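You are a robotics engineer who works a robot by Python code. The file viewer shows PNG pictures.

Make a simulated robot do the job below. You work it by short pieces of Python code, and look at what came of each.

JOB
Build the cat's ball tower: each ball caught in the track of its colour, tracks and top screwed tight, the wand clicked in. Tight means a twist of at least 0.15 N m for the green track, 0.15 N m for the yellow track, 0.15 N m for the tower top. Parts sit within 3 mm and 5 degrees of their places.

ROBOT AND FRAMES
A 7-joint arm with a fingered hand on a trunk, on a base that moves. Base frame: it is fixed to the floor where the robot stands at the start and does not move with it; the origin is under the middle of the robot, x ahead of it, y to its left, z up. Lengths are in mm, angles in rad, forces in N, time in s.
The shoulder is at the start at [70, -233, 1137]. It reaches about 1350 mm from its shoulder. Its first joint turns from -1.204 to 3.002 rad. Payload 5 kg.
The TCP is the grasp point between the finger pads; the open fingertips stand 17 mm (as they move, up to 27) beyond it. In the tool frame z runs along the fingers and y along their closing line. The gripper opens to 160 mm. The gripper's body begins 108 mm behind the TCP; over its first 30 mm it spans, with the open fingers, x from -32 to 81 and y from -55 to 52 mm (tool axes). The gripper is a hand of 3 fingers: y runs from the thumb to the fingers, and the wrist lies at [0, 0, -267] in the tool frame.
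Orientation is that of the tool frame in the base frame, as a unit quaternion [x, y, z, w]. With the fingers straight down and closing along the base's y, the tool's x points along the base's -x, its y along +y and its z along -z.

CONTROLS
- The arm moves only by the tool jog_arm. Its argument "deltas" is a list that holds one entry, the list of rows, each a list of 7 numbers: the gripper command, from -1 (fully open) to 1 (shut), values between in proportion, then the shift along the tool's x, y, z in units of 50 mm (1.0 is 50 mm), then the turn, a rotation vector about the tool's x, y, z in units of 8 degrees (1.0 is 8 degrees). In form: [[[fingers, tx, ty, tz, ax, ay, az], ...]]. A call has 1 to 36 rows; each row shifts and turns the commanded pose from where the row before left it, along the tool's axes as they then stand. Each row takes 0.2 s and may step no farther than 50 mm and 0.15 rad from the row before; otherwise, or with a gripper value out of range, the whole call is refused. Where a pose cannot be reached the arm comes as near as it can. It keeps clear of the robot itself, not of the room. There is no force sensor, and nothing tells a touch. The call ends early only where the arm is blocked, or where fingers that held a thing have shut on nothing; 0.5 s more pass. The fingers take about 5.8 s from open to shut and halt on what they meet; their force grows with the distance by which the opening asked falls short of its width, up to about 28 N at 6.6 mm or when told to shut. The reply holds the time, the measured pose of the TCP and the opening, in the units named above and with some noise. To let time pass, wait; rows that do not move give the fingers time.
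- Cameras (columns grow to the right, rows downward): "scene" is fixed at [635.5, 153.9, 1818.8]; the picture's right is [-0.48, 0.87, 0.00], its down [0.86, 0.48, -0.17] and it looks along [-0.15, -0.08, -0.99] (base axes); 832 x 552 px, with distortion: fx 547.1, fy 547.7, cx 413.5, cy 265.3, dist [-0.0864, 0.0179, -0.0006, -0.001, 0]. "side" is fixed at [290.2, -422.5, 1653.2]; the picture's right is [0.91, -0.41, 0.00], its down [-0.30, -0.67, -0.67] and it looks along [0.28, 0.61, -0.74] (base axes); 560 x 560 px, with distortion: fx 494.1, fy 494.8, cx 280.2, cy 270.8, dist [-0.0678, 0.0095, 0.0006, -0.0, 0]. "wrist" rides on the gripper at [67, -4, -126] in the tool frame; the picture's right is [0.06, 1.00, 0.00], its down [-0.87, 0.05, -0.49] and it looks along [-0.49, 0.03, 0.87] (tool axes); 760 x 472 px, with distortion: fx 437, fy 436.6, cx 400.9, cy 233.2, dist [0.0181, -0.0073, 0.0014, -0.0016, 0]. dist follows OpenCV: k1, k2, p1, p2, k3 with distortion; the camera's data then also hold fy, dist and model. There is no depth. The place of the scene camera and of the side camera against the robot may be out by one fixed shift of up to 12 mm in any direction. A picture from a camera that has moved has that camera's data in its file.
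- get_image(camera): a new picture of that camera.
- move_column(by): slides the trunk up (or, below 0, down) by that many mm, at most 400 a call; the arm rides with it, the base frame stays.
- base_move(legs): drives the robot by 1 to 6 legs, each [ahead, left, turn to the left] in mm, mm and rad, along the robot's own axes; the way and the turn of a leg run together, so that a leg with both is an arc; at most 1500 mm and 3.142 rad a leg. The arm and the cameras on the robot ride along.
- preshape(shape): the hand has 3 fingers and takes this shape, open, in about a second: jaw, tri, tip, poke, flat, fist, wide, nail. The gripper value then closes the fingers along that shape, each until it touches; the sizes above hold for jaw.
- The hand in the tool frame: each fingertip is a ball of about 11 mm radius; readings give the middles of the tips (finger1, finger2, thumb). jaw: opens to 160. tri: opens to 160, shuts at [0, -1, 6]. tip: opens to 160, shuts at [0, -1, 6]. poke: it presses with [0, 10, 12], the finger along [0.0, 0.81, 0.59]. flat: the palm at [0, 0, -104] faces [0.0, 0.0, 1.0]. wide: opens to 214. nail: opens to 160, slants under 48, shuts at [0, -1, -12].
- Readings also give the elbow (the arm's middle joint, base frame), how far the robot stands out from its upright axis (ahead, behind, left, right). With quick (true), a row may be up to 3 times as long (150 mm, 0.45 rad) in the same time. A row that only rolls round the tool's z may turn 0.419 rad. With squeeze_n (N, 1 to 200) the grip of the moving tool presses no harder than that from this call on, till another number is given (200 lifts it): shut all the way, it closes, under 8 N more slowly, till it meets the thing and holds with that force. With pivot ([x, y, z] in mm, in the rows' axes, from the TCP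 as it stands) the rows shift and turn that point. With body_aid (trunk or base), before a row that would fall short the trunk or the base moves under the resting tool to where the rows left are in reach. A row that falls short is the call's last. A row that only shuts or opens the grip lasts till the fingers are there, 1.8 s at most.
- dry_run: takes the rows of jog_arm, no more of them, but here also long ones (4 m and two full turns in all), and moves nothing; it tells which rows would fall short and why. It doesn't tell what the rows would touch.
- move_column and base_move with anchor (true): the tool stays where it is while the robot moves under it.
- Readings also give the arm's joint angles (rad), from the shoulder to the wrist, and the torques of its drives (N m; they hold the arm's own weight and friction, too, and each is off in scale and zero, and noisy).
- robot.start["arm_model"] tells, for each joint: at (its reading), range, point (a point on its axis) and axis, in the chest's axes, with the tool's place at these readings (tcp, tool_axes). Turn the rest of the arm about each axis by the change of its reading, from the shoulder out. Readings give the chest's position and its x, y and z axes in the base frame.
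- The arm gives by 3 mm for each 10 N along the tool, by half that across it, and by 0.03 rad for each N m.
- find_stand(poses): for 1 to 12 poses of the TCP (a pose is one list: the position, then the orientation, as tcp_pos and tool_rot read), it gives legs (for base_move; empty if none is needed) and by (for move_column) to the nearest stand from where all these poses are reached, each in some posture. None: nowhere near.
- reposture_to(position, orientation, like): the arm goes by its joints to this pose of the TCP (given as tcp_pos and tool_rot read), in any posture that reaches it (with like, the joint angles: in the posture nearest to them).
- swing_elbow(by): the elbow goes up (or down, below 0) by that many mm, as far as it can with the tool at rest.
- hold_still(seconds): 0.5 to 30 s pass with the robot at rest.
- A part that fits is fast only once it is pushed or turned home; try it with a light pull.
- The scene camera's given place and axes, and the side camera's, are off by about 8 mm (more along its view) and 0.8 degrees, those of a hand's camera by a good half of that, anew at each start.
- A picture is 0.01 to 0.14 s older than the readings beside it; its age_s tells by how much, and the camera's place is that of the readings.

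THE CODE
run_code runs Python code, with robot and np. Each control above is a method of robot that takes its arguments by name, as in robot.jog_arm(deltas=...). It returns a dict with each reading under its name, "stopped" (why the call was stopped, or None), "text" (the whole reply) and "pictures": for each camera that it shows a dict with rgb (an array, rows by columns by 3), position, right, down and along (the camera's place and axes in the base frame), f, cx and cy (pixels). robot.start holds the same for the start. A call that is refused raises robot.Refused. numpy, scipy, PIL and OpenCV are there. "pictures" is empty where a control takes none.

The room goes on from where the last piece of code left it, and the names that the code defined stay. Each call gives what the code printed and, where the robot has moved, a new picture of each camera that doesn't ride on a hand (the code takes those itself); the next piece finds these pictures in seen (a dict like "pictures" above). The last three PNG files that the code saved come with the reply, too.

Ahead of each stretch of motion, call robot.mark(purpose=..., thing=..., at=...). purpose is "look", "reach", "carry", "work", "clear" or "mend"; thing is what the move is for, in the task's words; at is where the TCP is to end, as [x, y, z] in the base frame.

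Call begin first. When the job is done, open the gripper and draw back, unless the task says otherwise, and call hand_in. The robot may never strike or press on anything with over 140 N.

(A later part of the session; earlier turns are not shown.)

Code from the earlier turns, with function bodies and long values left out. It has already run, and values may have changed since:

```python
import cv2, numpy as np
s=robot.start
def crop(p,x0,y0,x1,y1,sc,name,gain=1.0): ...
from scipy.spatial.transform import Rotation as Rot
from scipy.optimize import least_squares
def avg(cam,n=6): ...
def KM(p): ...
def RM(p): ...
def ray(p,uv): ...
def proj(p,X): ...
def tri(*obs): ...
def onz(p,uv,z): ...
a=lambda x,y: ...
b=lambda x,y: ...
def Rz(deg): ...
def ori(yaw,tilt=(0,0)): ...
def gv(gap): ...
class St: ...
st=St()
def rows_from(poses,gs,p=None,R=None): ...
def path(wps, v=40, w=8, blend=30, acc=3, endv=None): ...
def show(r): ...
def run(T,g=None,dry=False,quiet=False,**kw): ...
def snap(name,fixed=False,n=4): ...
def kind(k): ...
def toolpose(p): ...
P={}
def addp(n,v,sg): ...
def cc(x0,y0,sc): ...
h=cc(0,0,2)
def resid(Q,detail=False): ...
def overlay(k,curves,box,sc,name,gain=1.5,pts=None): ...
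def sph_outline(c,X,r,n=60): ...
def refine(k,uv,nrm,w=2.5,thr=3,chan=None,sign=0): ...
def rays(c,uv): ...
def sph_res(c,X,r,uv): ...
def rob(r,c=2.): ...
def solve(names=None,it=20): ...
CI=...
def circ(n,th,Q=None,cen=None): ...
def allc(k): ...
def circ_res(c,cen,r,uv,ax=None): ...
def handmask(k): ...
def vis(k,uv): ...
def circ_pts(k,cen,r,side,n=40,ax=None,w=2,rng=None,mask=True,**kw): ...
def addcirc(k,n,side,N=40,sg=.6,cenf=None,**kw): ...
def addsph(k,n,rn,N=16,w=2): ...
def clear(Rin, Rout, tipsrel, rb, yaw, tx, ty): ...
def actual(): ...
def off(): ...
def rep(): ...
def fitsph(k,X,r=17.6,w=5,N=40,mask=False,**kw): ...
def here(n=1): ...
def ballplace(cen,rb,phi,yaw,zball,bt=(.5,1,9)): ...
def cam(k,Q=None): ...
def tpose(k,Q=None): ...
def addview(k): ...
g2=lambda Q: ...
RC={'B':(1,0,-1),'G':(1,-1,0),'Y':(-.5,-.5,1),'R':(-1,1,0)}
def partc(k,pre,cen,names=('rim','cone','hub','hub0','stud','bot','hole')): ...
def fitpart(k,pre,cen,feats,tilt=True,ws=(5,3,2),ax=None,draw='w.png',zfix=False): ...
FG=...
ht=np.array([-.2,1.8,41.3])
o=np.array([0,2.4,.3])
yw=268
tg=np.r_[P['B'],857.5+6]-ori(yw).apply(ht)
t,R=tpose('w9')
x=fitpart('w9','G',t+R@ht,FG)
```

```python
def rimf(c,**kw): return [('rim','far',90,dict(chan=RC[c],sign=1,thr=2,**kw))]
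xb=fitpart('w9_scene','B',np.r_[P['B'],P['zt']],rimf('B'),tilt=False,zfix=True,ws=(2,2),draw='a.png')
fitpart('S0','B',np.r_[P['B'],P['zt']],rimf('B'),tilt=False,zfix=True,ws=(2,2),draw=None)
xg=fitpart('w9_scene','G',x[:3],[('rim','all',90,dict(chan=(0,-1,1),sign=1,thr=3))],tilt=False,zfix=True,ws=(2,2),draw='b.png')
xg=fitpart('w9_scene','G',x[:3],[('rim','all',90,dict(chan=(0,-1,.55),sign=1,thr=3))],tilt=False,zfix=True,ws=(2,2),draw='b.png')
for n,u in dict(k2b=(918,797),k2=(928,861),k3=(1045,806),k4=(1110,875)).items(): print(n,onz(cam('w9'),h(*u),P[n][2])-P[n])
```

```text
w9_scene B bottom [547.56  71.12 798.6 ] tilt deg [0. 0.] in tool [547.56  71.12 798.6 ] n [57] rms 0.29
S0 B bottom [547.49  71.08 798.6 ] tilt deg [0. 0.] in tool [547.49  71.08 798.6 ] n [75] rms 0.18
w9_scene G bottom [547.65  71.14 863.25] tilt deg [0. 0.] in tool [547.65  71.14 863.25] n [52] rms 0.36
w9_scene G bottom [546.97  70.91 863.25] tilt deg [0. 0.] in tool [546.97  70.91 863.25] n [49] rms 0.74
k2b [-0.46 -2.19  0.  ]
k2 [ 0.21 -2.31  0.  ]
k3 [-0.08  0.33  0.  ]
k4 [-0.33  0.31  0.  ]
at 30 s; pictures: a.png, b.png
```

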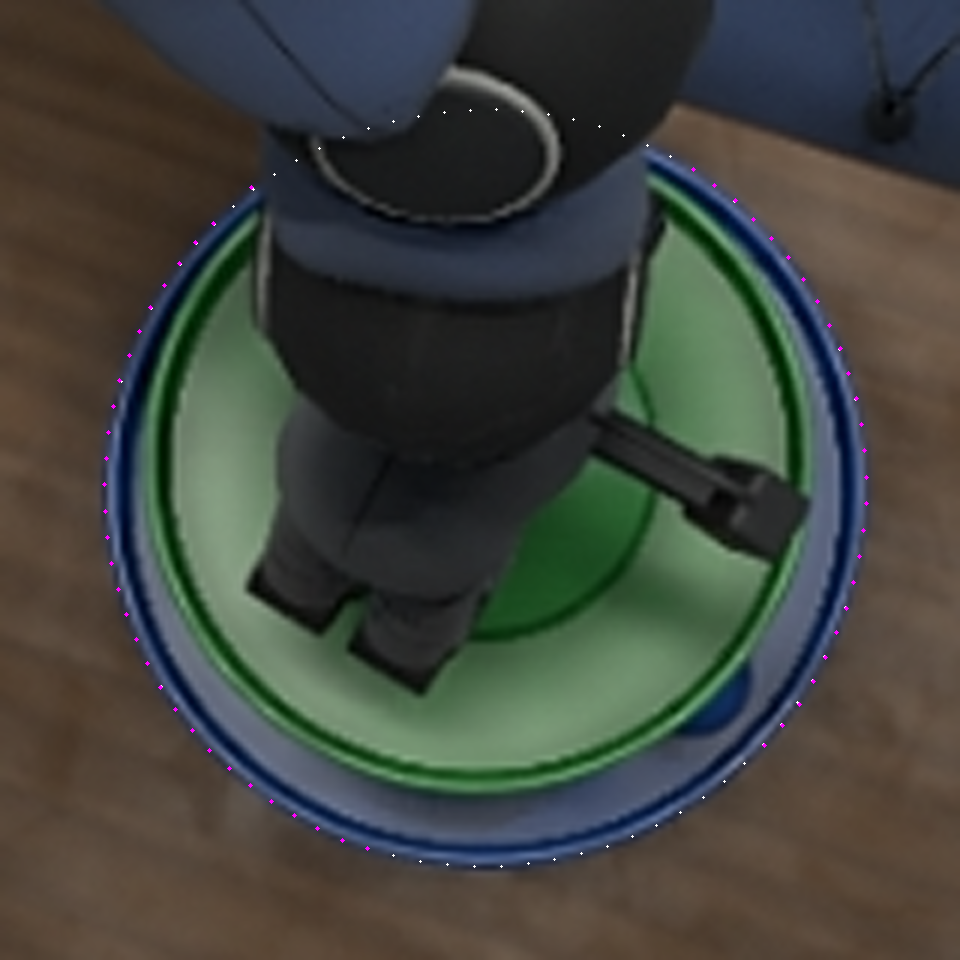

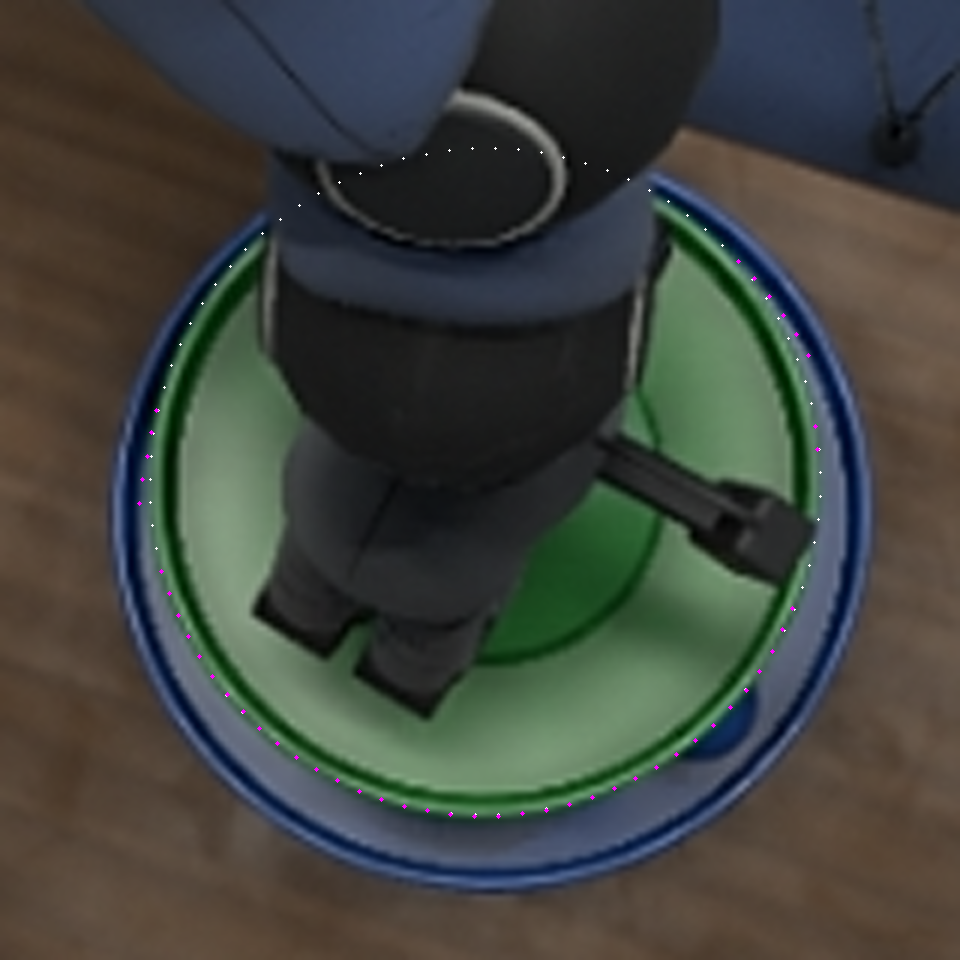

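```python
AM=s['arm_model']
def fk(r):
    q=np.array(r['joint angles'])-AM['at']; R=np.eye(3); t=np.zeros(3); ax=[];pt=[]
    for a_,p_,d in zip(np.array(AM['axis']),np.array(AM['point']),q):
        ax.append(R@a_); pt.append(R@p_+t); D=Rot.from_rotvec(a_/np.linalg.norm(a_)*d).as_matrix(); t=t+R@(p_-D@p_); R=R@D
    C=np.array(r['chest axes']).T; c=np.array(r['chest position']); tcp=C@(R@np.array(AM['tcp'])+t)+c
    ax=np.array(ax)@C.T; pt=np.array(pt)@C.T+c
    return tcp,np.c_[np.cross(ax,(tcp-pt)/1000),ax]
def force(r,r0):
    J=fk(r)[1]; d=np.array(r['joint torques'])-r0['joint torques']; w=1/np.array([.8,.8,.5,.5,.1,.1,.03])
    F=np.linalg.lstsq(J[:,[0,1,2,5]]*w[:,None],-d*w,rcond=None)[0]; print('   force on hand',F[:3],'Mz %.2f'%F[3]); return F
def inhand(name,pre,F,fixed=False,ws=(5,3,2)):
    snap(name,fixed,n=3); addview(name); t,R=tpose(name); x=fitpart(name,pre,t+R@ht,F,ws=ws); return x,R.T@(x[:3]-t)
rfree=st.last
run(path([np.r_[st.p+[.5,.5,-3],yw],np.r_[st.p+[.5,.5,-12],yw]],v=4,acc=1),g=1); rep(); force(st.last,rfree)
x,hh=inhand('w10','G',FG)
```

```text
t 31.4 pos [545.9, 71.5, 892.0] err [-0.5   1.89 -0.5 ] roterr [-0.16 -0.16 -0.27] yaw 268.0 gap 34.1 stop None
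   q [2.382, 0.099, -2.203, 2.178, -0.716, 0.401, -2.683] tau [44.75, 9.75, 7.92, -11.87, -0.57, -0.54, -0.13]
   tips [[15.2, 27.3, 6.1], [-15.2, 28.4, 5.8], [-0.7, -28.1, 5.6]] elbow [473.1, -258.5, 1530.2] chest [4.1, -1.5, 1135.6]
actual [546.08  70.16 891.85] off [-0.32  0.55 -0.65] roterr [-0.29 -0.08 -0.05]
   force on hand [-1.39  0.11 -1.2 ] Mz -0.04
w10 G bottom [547.83  70.49 850.52] tilt deg [0.13 0.09] in tool [-0.06  1.78 41.41] n [38, 4, 4, 10] rms 0.54
at 31 s; pictures: scene, side, w.png
```

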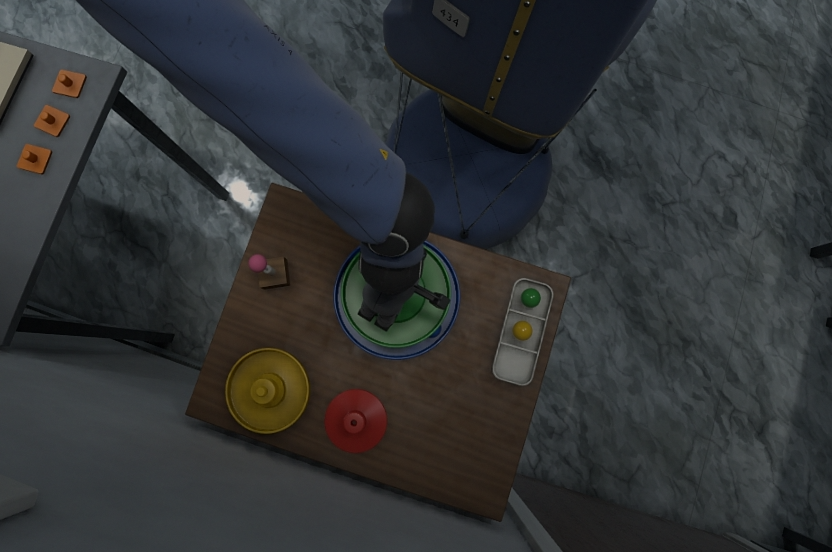

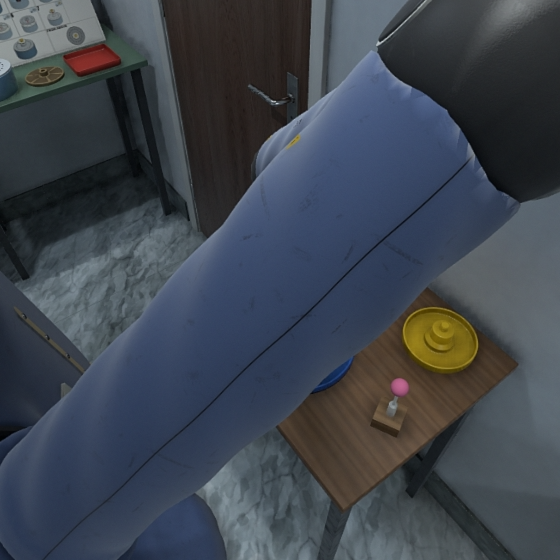

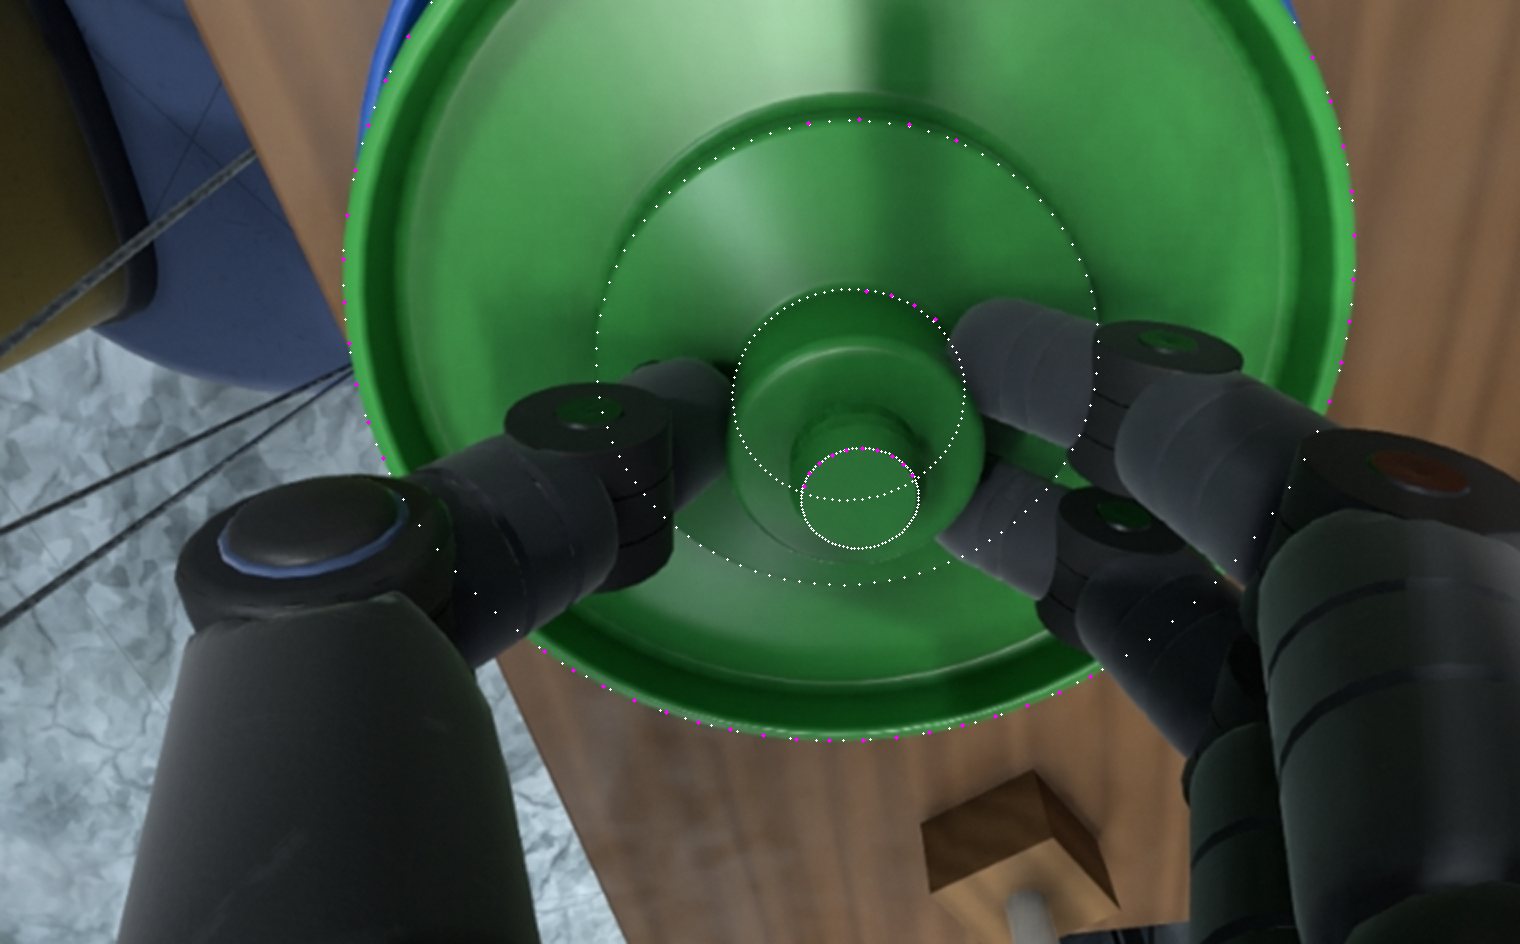

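```python
r1=st.last
run(path([np.r_[st.p+[0,0,-3],yw]],v=3,acc=1),g=1); rep(); force(st.last,rfree);force(st.last,r1)
x,hh=inhand('w11','G',FG)
```

```text
t 32.2 pos [546.0, 71.6, 891.6] err [-0.4   1.99  2.1 ] roterr [-0.17 -0.32 -0.27] yaw 268.0 gap 34.8 stop None
   q [2.382, 0.098, -2.203, 2.178, -0.717, 0.398, -2.683] tau [40.04, 7.58, 5.81, -11.33, -0.12, -0.83, -0.12]
   tips [[15.2, 27.3, 6.1], [-15.2, 28.4, 5.8], [-0.7, -28.1, 5.6]] elbow [473.1, -258.5, 1530.2] chest [3.7, -1.9, 1135.8]
actual [546.41  70.56 891.55] off [0.   0.95 2.05] roterr [-0.29 -0.21 -0.1 ]
   force on hand [-2.14 -1.52  8.44] Mz -0.03
   force on hand [-0.75 -1.63  9.64] Mz 0.01
w11 G bottom [547.98  70.6  850.64] tilt deg [0.13 0.12] in tool [-0.21  1.63 40.95] n [39, 4, 3, 10] rms 0.54
at 32 s; pictures: scene, side, w.png
```

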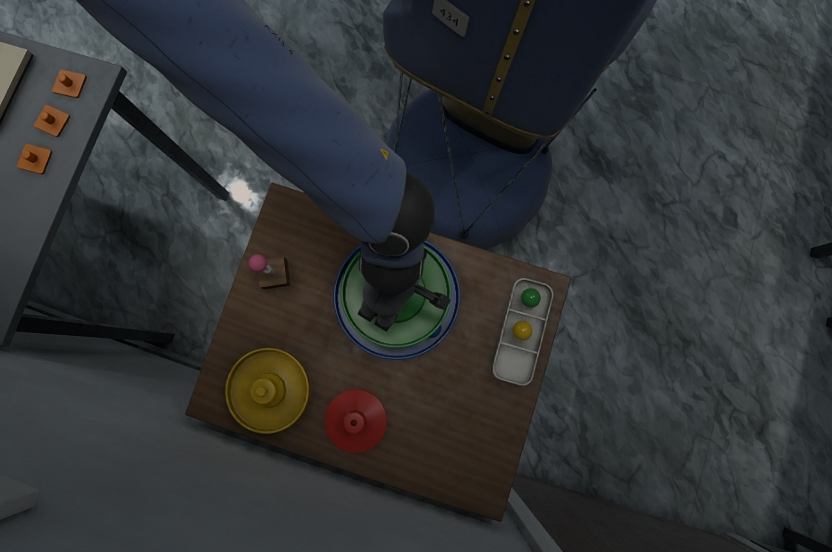

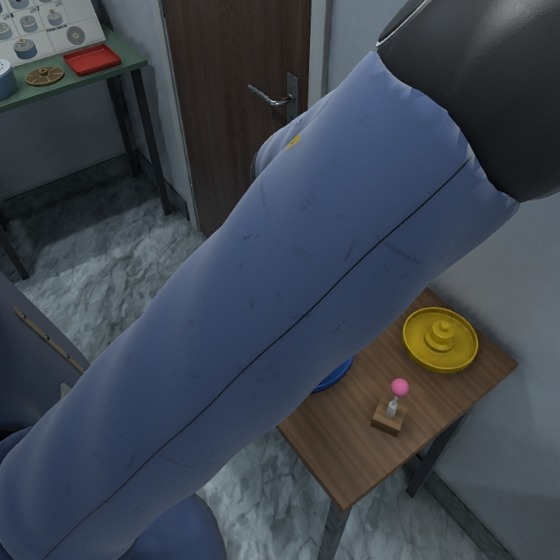

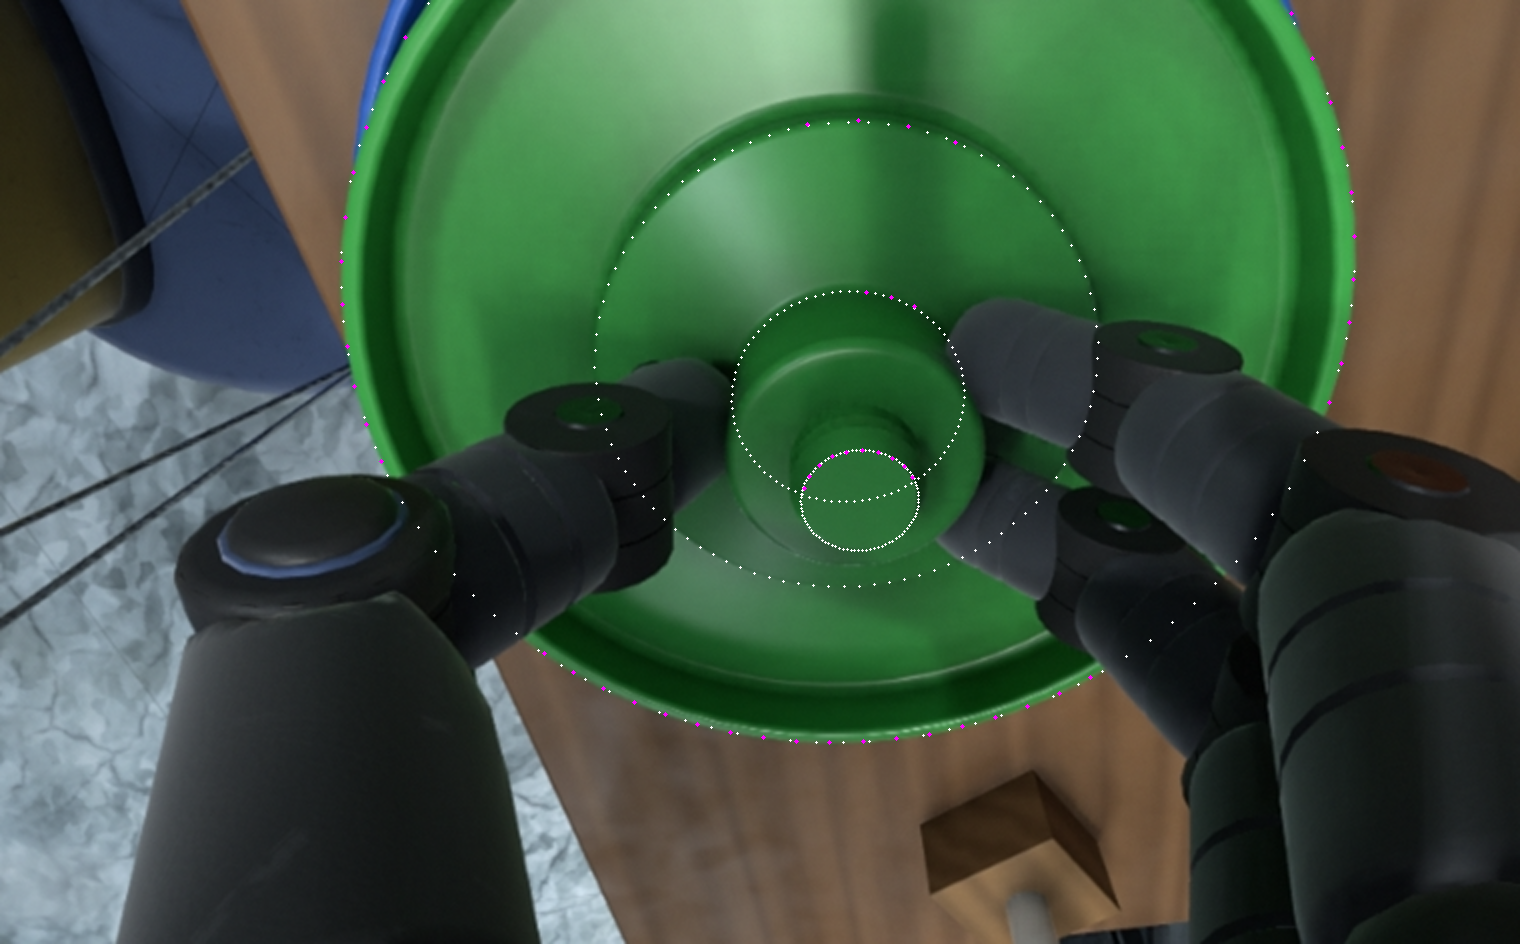

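```python
def screwT(deg,dz,step=20,pv=(-.2,1.7,0)):
    n=int(np.ceil(abs(deg)/step)); c=st.p+ori(st.yaw).apply(pv)
    return np.array([np.r_[c+[0,0,dz*i/n]-ori(st.yaw-deg*i/n).apply(pv),st.yaw-deg*i/n,0,0] for i in range(1,n+1)])
robot.mark(purpose='work',thing='green track',at=[547.7,71.2,886.])
run(screwT(136,-1.2,8.5),g=1); rep(); force(st.last,rfree)
x,hh=inhand('w12','G',FG)
```

```text
t 35.9 pos [549.4, 71.8, 891.2] err [-0.09  1.46  2.9 ] roterr [-0.05 -0.1  -0.16] yaw 132.0 gap 34.0 stop None
   q [2.241, 0.176, -2.049, 2.164, -0.932, 0.363, -0.356] tau [40.74, 3.68, 10.21, -7.23, 0.71, 0.38, -0.08]
   tips [[15.2, 27.3, 6.1], [-14.4, 27.6, 6.1], [-0.7, -28.1, 5.6]] elbow [516.9, -297.7, 1471.6] chest [4.8, -3.3, 1137.6]
actual [548.62  73.56 890.53] off [-0.87  3.22  2.23] roterr [ 0.03 -0.23 -0.07]
   force on hand [ 3.84 -2.25  3.7 ] Mz 0.00
w12 G bottom [547.76  71.68 849.9 ] tilt deg [-0.04 -0.19] in tool [-0.18  1.74 40.96] n [34, 6, 8, 10] rms 0.74
at 36 s; pictures: scene, side, w.png
```

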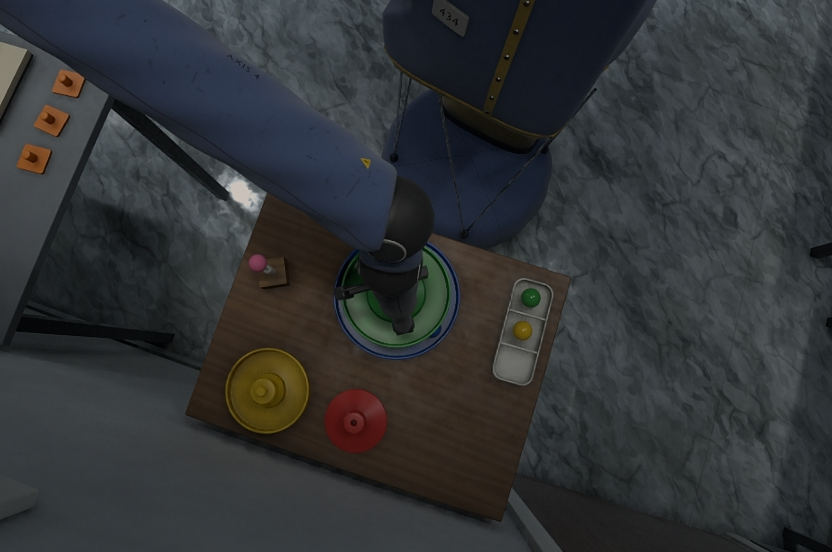

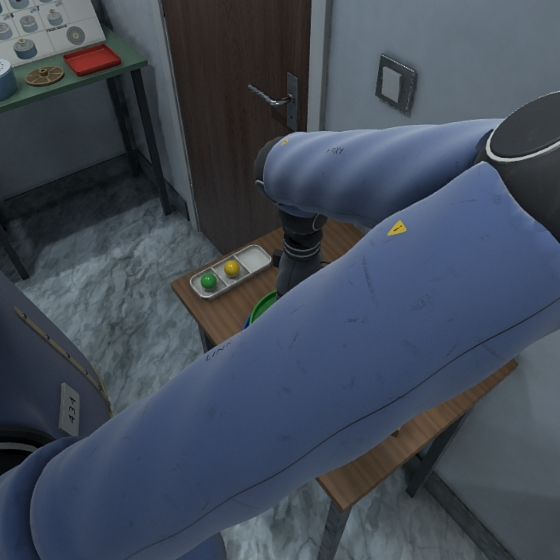

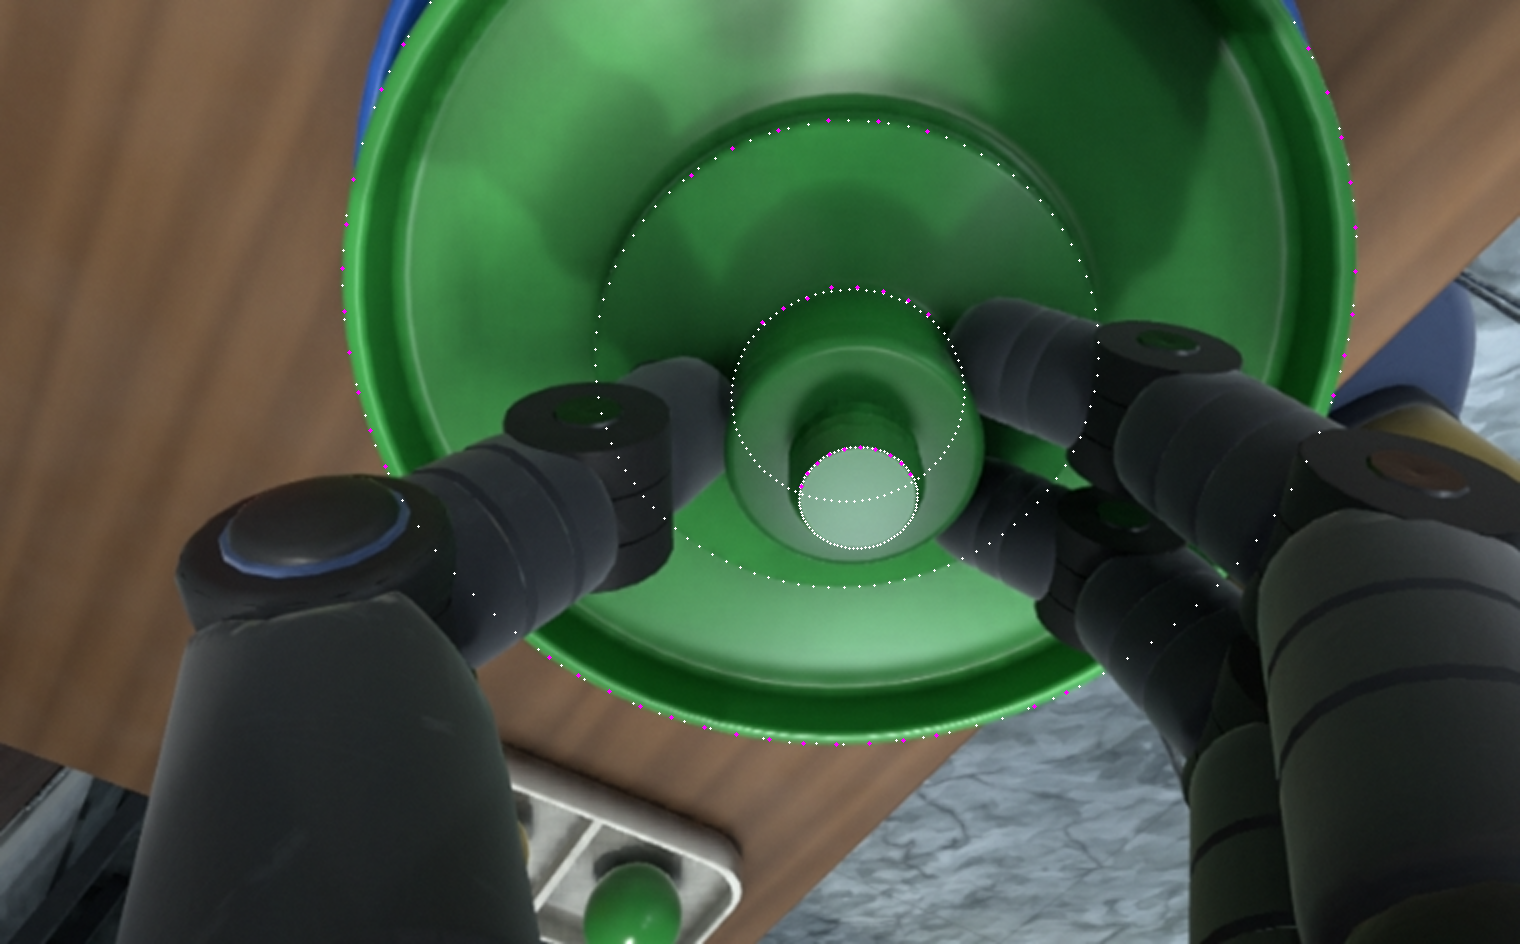

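```python
def gapto(k,x,low,z0,lowr=None,ch=None,vmax=70):
    c=cam(k); r,zr=P[low+'rim']; y=np.array([0,z0]); lat=np.array(c['right']); lat[2]=0
    cen=lambda y:x[:3]+lat*y[0]+[0,0,zr-y[1]]
    for w in(3,2):
        e=circ_pts(k,cen(y),r,'far',720,w=w,chan=ch or RC[low],sign=1,thr=6,mask=False); e=e[e[:,1]<vmax]
        e=e[(e[:,0]<400)|(e[:,1]<vmax-55)]
        s_=least_squares(lambda y:np.r_[rob(circ_res(c,cen(y),r,e)/.4,1),y[0]/.5],y); y=s_.x
    print(k,'height over',low,'%.2f'%y[1],'lateral %.2f'%y[0],(e[:,0]<400).sum(),(e[:,0]>400).sum()); return y[1]
for k in('w10','w11','w12'):
    t,R=tpose(k); x=fitpart(k,'G',t+R@ht,FG,draw=None); gapto(k,x,'B',52)
```

```text
w10 G bottom [547.83  70.49 850.52] tilt deg [0.13 0.09] in tool [-0.06  1.78 41.41] n [38, 4, 4, 10] rms 0.54
w10 height over B 52.32 lateral -0.01 30 6
w11 G bottom [547.98  70.6  850.64] tilt deg [0.13 0.12] in tool [-0.21  1.63 40.95] n [39, 4, 3, 10] rms 0.54
w11 height over B 52.37 lateral -0.04 30 6
w12 G bottom [547.76  71.68 849.9 ] tilt deg [-0.04 -0.19] in tool [-0.18  1.74 40.96] n [34, 6, 8, 10] rms 0.74
w12 height over B 50.87 lateral -0.15 29 5
at 36 s; pictures: none, as the robot has not moved
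```

```python
T=screwT(178,-1.2,8.5); run(T,dry=True)
run(T,g=1); rep()
x,hh=inhand('w13','G',FG); gapto('w13',x,'B',49); print([l for l in st.last['text'].split('\n') if 'allow' in l])
```

```text
21 every row is in reach
fingertips at the last pose, as now bent (base frame): [[556.0, 99.0, 880.0], [576.0, 78.0, 880.0], [526.0, 50.0, 881.0]]
t 40.4 pos [546.3, 69.8, 888.7] err [-0.43  1.49  1.6 ] roterr [ 0.02 -0.26 -0.05] yaw -46.0 gap 34.0 stop None
   q [2.077, 0.243, -1.864, 2.161, -1.164, 0.311, 2.714] tau [45.07, 2.11, 11.23, -8.72, 0.24, -1.02, -0.19]
   tips [[15.2, 27.3, 6.1], [-14.4, 27.6, 6.1], [0.2, -29.9, 5.0]] elbow [559.4, -333.7, 1395.1] chest [4.5, -3.4, 1137.2]
actual [546.78  70.85 888.63] off [0.05 2.54 1.53] roterr [-0.02 -0.25  0.06]
w13 G bottom [547.82  70.96 847.74] tilt deg [-0.01  0.1 ] in tool [-0.3   1.24 40.93] n [37, 5, 5, 10] rms 0.67
w13 height over B 49.05 lateral -0.08 29 5
["joints allow a turn about the tool's z of: [0.349, -5.76]"]
at 40 s; pictures: scene, side, w.png
```

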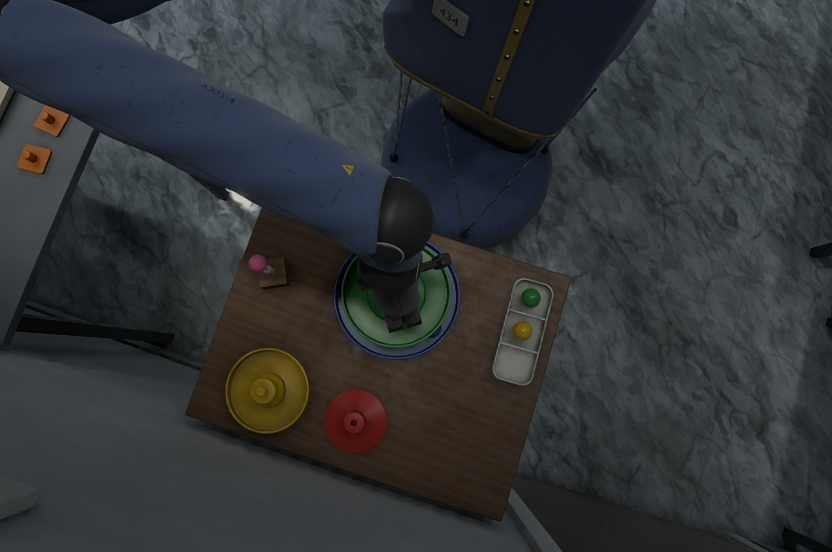

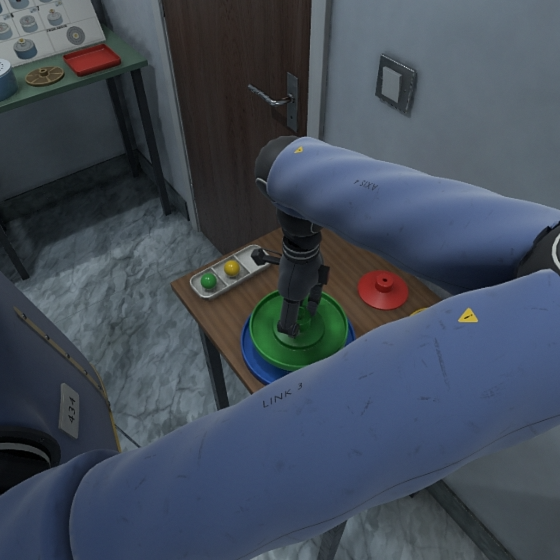

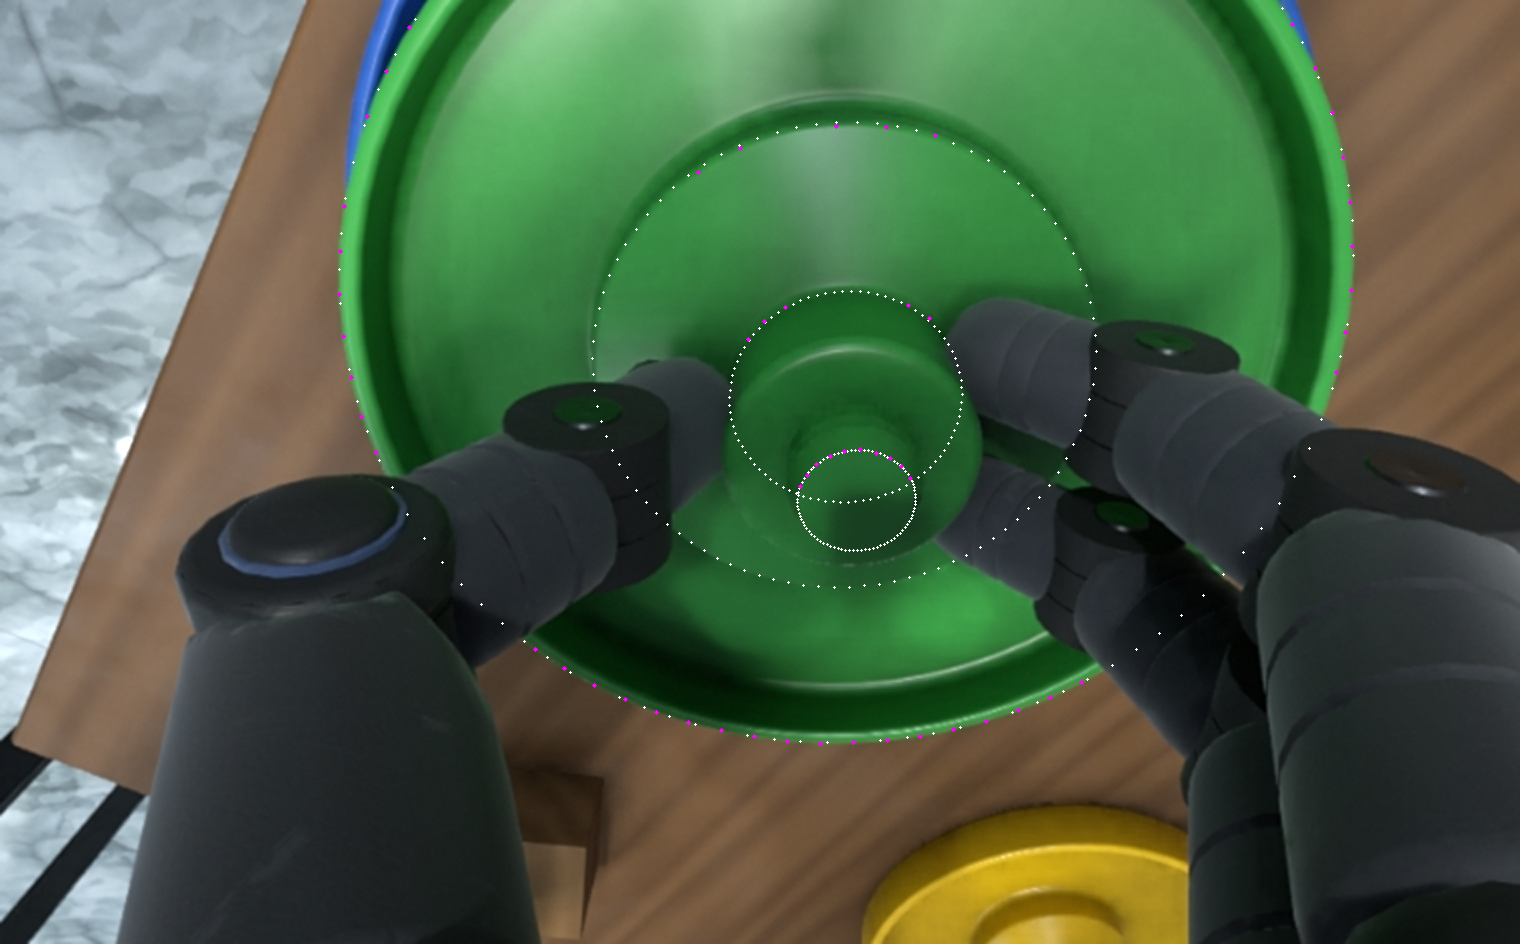

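```python
def rewind(yaw2,gap,dz,sq,pv=(-.2,1.7,0)):
    c=st.p+ori(st.yaw).apply(pv); p1=c-ori(yaw2).apply(pv)+[0,0,dz]; y0=st.yaw
    n=int(np.ceil(abs(yaw2-y0)/23))
    T=[np.r_[st.p+[0,0,dz],y0,0,0]]*2+[np.r_[p1,y0+6,0,0]]+[np.r_[p1,y,0,0] for y in np.linspace(y0+6,yaw2,n+1)[1:]]
    r=run(T,g=gv(gap))
    if r['stopped']: raise Exception('stopped')
    return r
ro=rewind(272,58,1.8,15); rep()
x,hh=inhand('w14','G',FG); gapto('w14',x,'B',49)
```

```text
t 44.3 pos [546.2, 71.9, 887.2] err [-0.19  2.41 -1.7 ] roterr [0.08 0.08 0.27] yaw 272.0 gap 57.4 stop None
   q [2.379, 0.096, -2.21, 2.178, -0.707, 0.394, -2.759] tau [42.0, 9.08, 7.49, -10.68, -0.31, -0.13, -0.13]
   tips [[15.1, 39.2, 7.8], [-15.3, 39.2, 5.2], [0.2, -40.8, 5.2]] elbow [471.0, -258.3, 1527.5] chest [3.6, -0.8, 1135.6]
actual [546.94  72.29 887.97] off [ 0.56  2.79 -0.93] roterr [-0.06  0.    0.35]
w14 G bottom [548.3   70.78 847.07] tilt deg [0.13 0.08] in tool [-1.35  1.68 40.51] n [38, 3, 5, 10] rms 0.66
w14 height over B 49.08 lateral -0.15 30 5
at 44 s; pictures: scene, side, w.png
```

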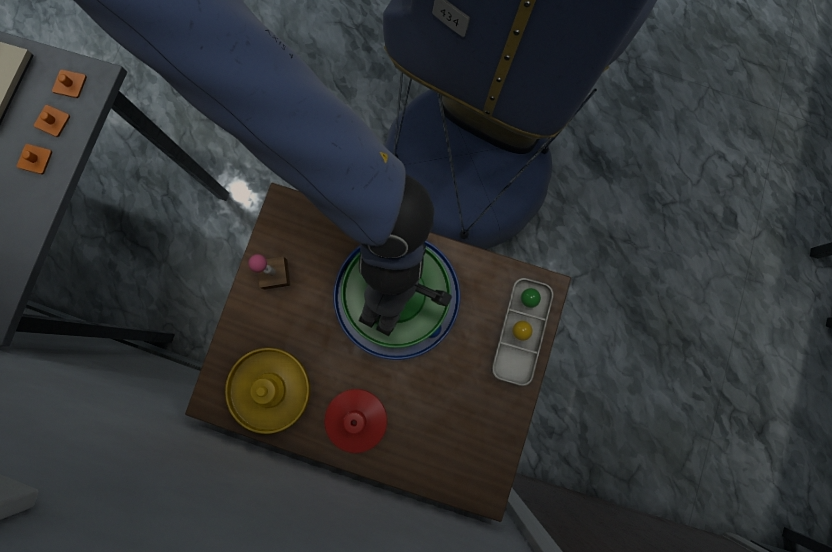

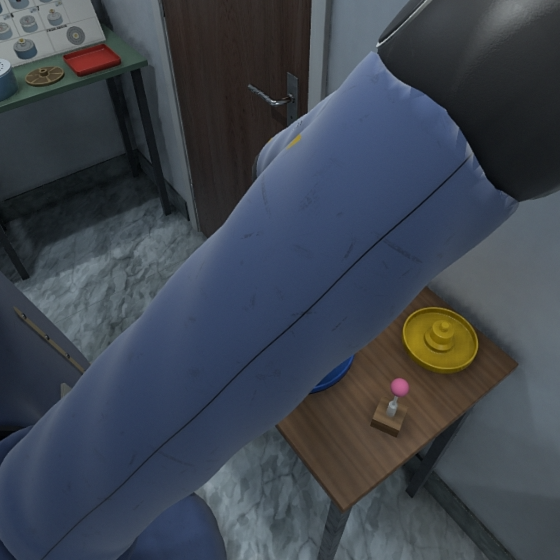

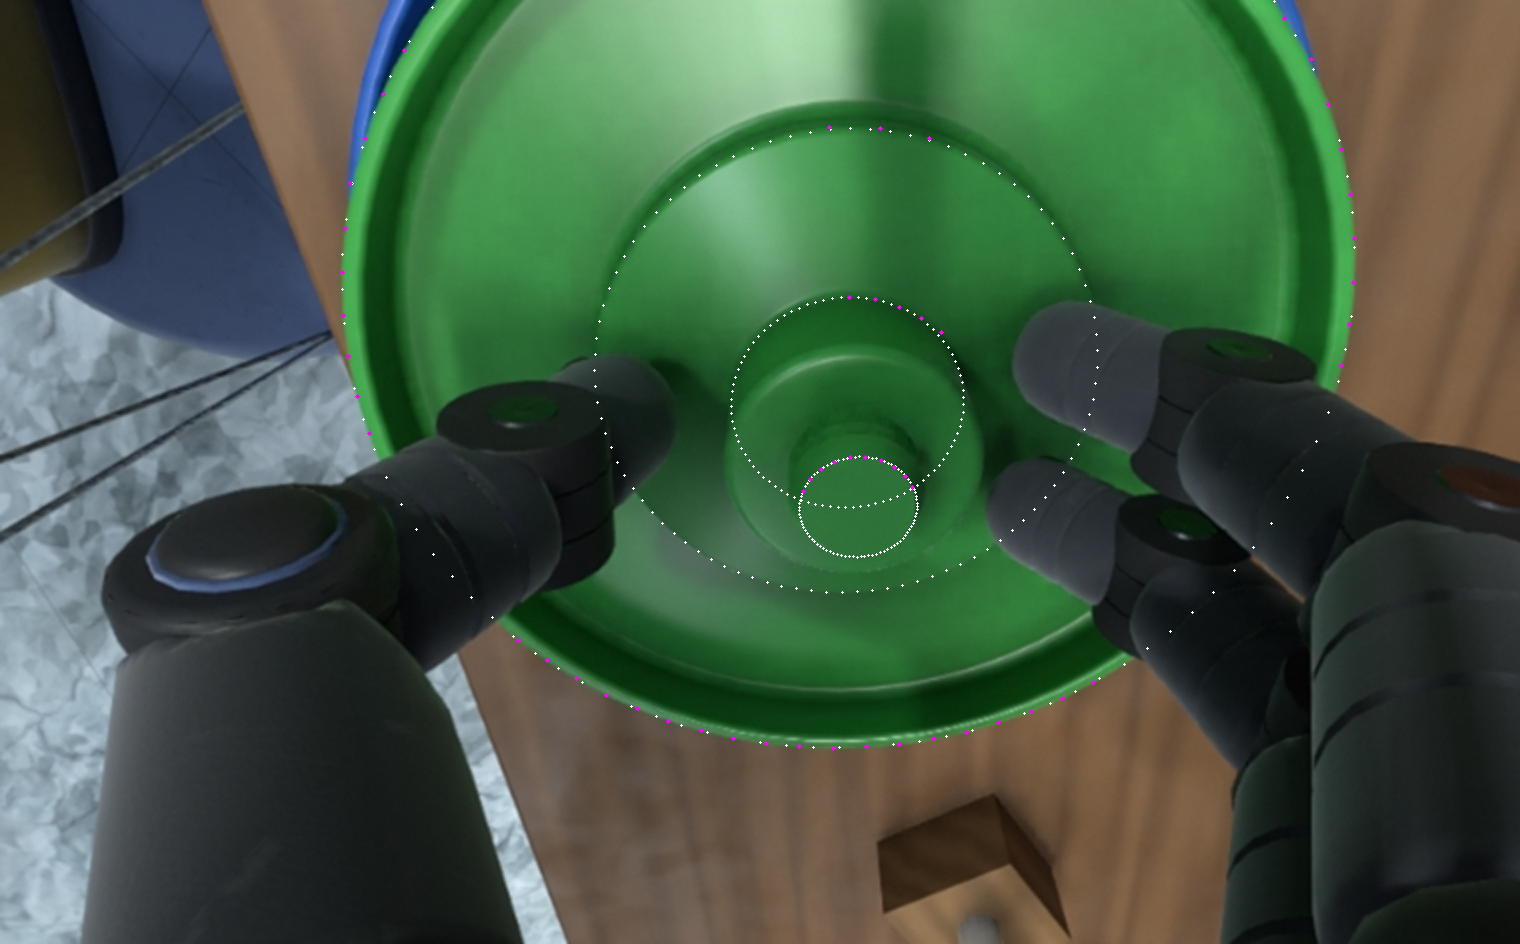

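```python
run([np.r_[st.p+[0,-.7,0],st.yaw,0,0]]*2,g=1,squeeze_n=15)
run(screwT(170,-3.0,8.5),g=1); rep()
x,hh=inhand('w15','G',FG); gapto('w15',x,'B',47)
```

```text
t 45.9 pos [545.4, 71.0, 887.3] err [-0.99  2.21 -1.6 ] roterr [-0.08  0.08 -0.22] yaw 272.0 gap 34.7 stop None
   q [2.377, 0.096, -2.21, 2.18, -0.709, 0.393, -2.754] tau [42.65, 9.63, 6.51, -11.05, -0.79, -0.33, -0.13]
   tips [[14.5, 27.5, 6.0], [-15.0, 29.1, 6.3], [-0.5, -28.9, 4.9]] elbow [476.5, -254.9, 1527.9] chest [3.6, -0.8, 1135.6]
t 50.2 pos [550.1, 70.4, 884.9] err [ 0.3   1.59 -1.  ] roterr [ 0.02 -0.16 -0.23] yaw 102.0 gap 33.8 stop None
   q [2.197, 0.195, -2.011, 2.164, -0.986, 0.342, 0.161] tau [45.44, 3.14, 11.9, -7.71, 0.48, 0.7, -0.22]
   tips [[14.9, 27.4, 5.4], [-15.4, 28.0, 5.9], [-0.5, -28.9, 4.9]] elbow [528.9, -310.3, 1455.8] chest [5.7, -2.9, 1137.6]
actual [549.89  73.09 885.03] off [ 0.09  4.28 -0.87] roterr [ 0.02 -0.32 -0.3 ]
w15 G bottom [548.29  71.95 844.98] tilt deg [-0.11 -0.06] in tool [-0.58  1.85 39.98] n [36, 6, 5, 10] rms 0.71
w15 height over B 47.11 lateral -0.22 29 5
at 50 s; pictures: scene, side, w.png
```

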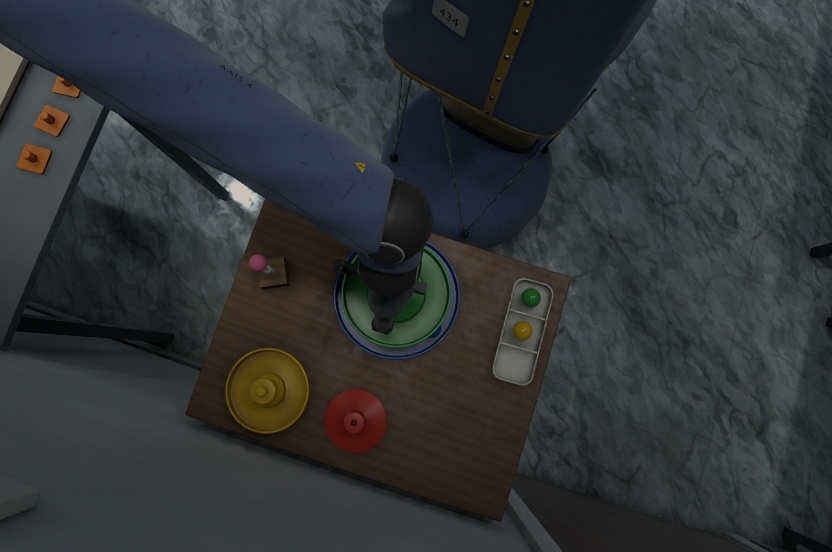

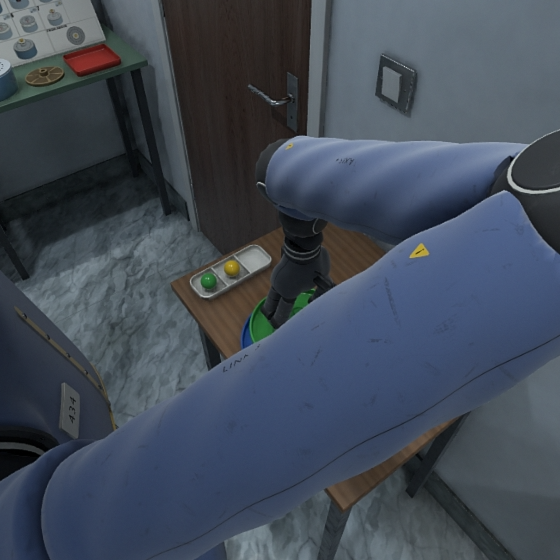

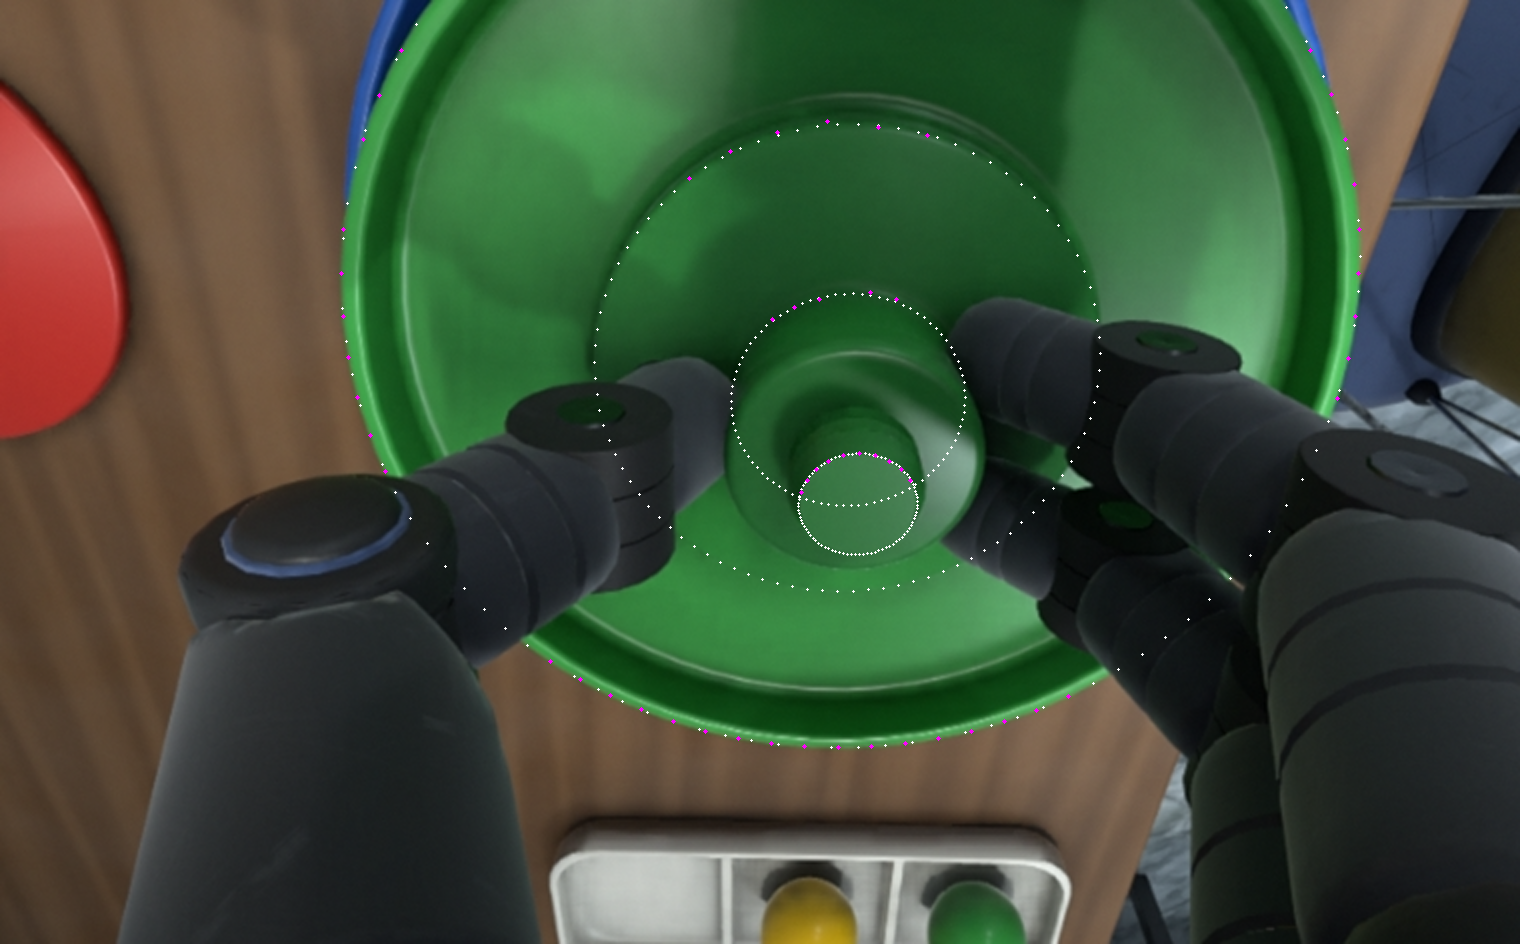

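```python
import io,contextlib
def tighten(pre,F,low,z0,step=17,nmax=6,dz=-.5,thr=.08,pv=(-.2,1.7,0)):
    hs=[]
    for i in range(nmax):
        r=run(screwT(step,dz if i<3 else -step/90,8.5,pv),g=1,quiet=True)
        with contextlib.redirect_stdout(io.StringIO()):
            x,hh=inhand('wt',pre,F); z0=gapto('wt',x,low,z0)
        R=Rot.from_quat(r['tool_rot']); hs.append(z0)
        print('yaw %.0f'%st.yaw,'h %.2f'%z0,'tau',r['joint torques'][4:],'q7',r['joint angles'][6],'yawerr %.2f'%np.degrees((R*st.R.inv()).as_rotvec())[2],'err',np.array(r['tcp_pos'])-st.p,'in tool',hh,'gap',r['finger_gap'])
        if r['stopped'] or r['joint torques'][6]>thr or r['joint torques'][6]<-.35 or (len(hs)>1 and hs[-2]-hs[-1]<.04): break
tighten('G',FG,'B',47)
```

```text
yaw 85 h 46.91 tau [0.5, -0.19, -0.11] q7 0.449 yawerr 0.06 err [ 0.33  1.7  -0.8 ] in tool [-0.58  1.96 39.95] gap 33.8
yaw 68 h 46.87 tau [0.69, -0.47, -0.08] q7 0.742 yawerr -0.17 err [-1.1   2.07 -0.3 ] in tool [-0.46  1.95 39.85] gap 33.8
at 52 s; pictures: scene, side, w.png
```

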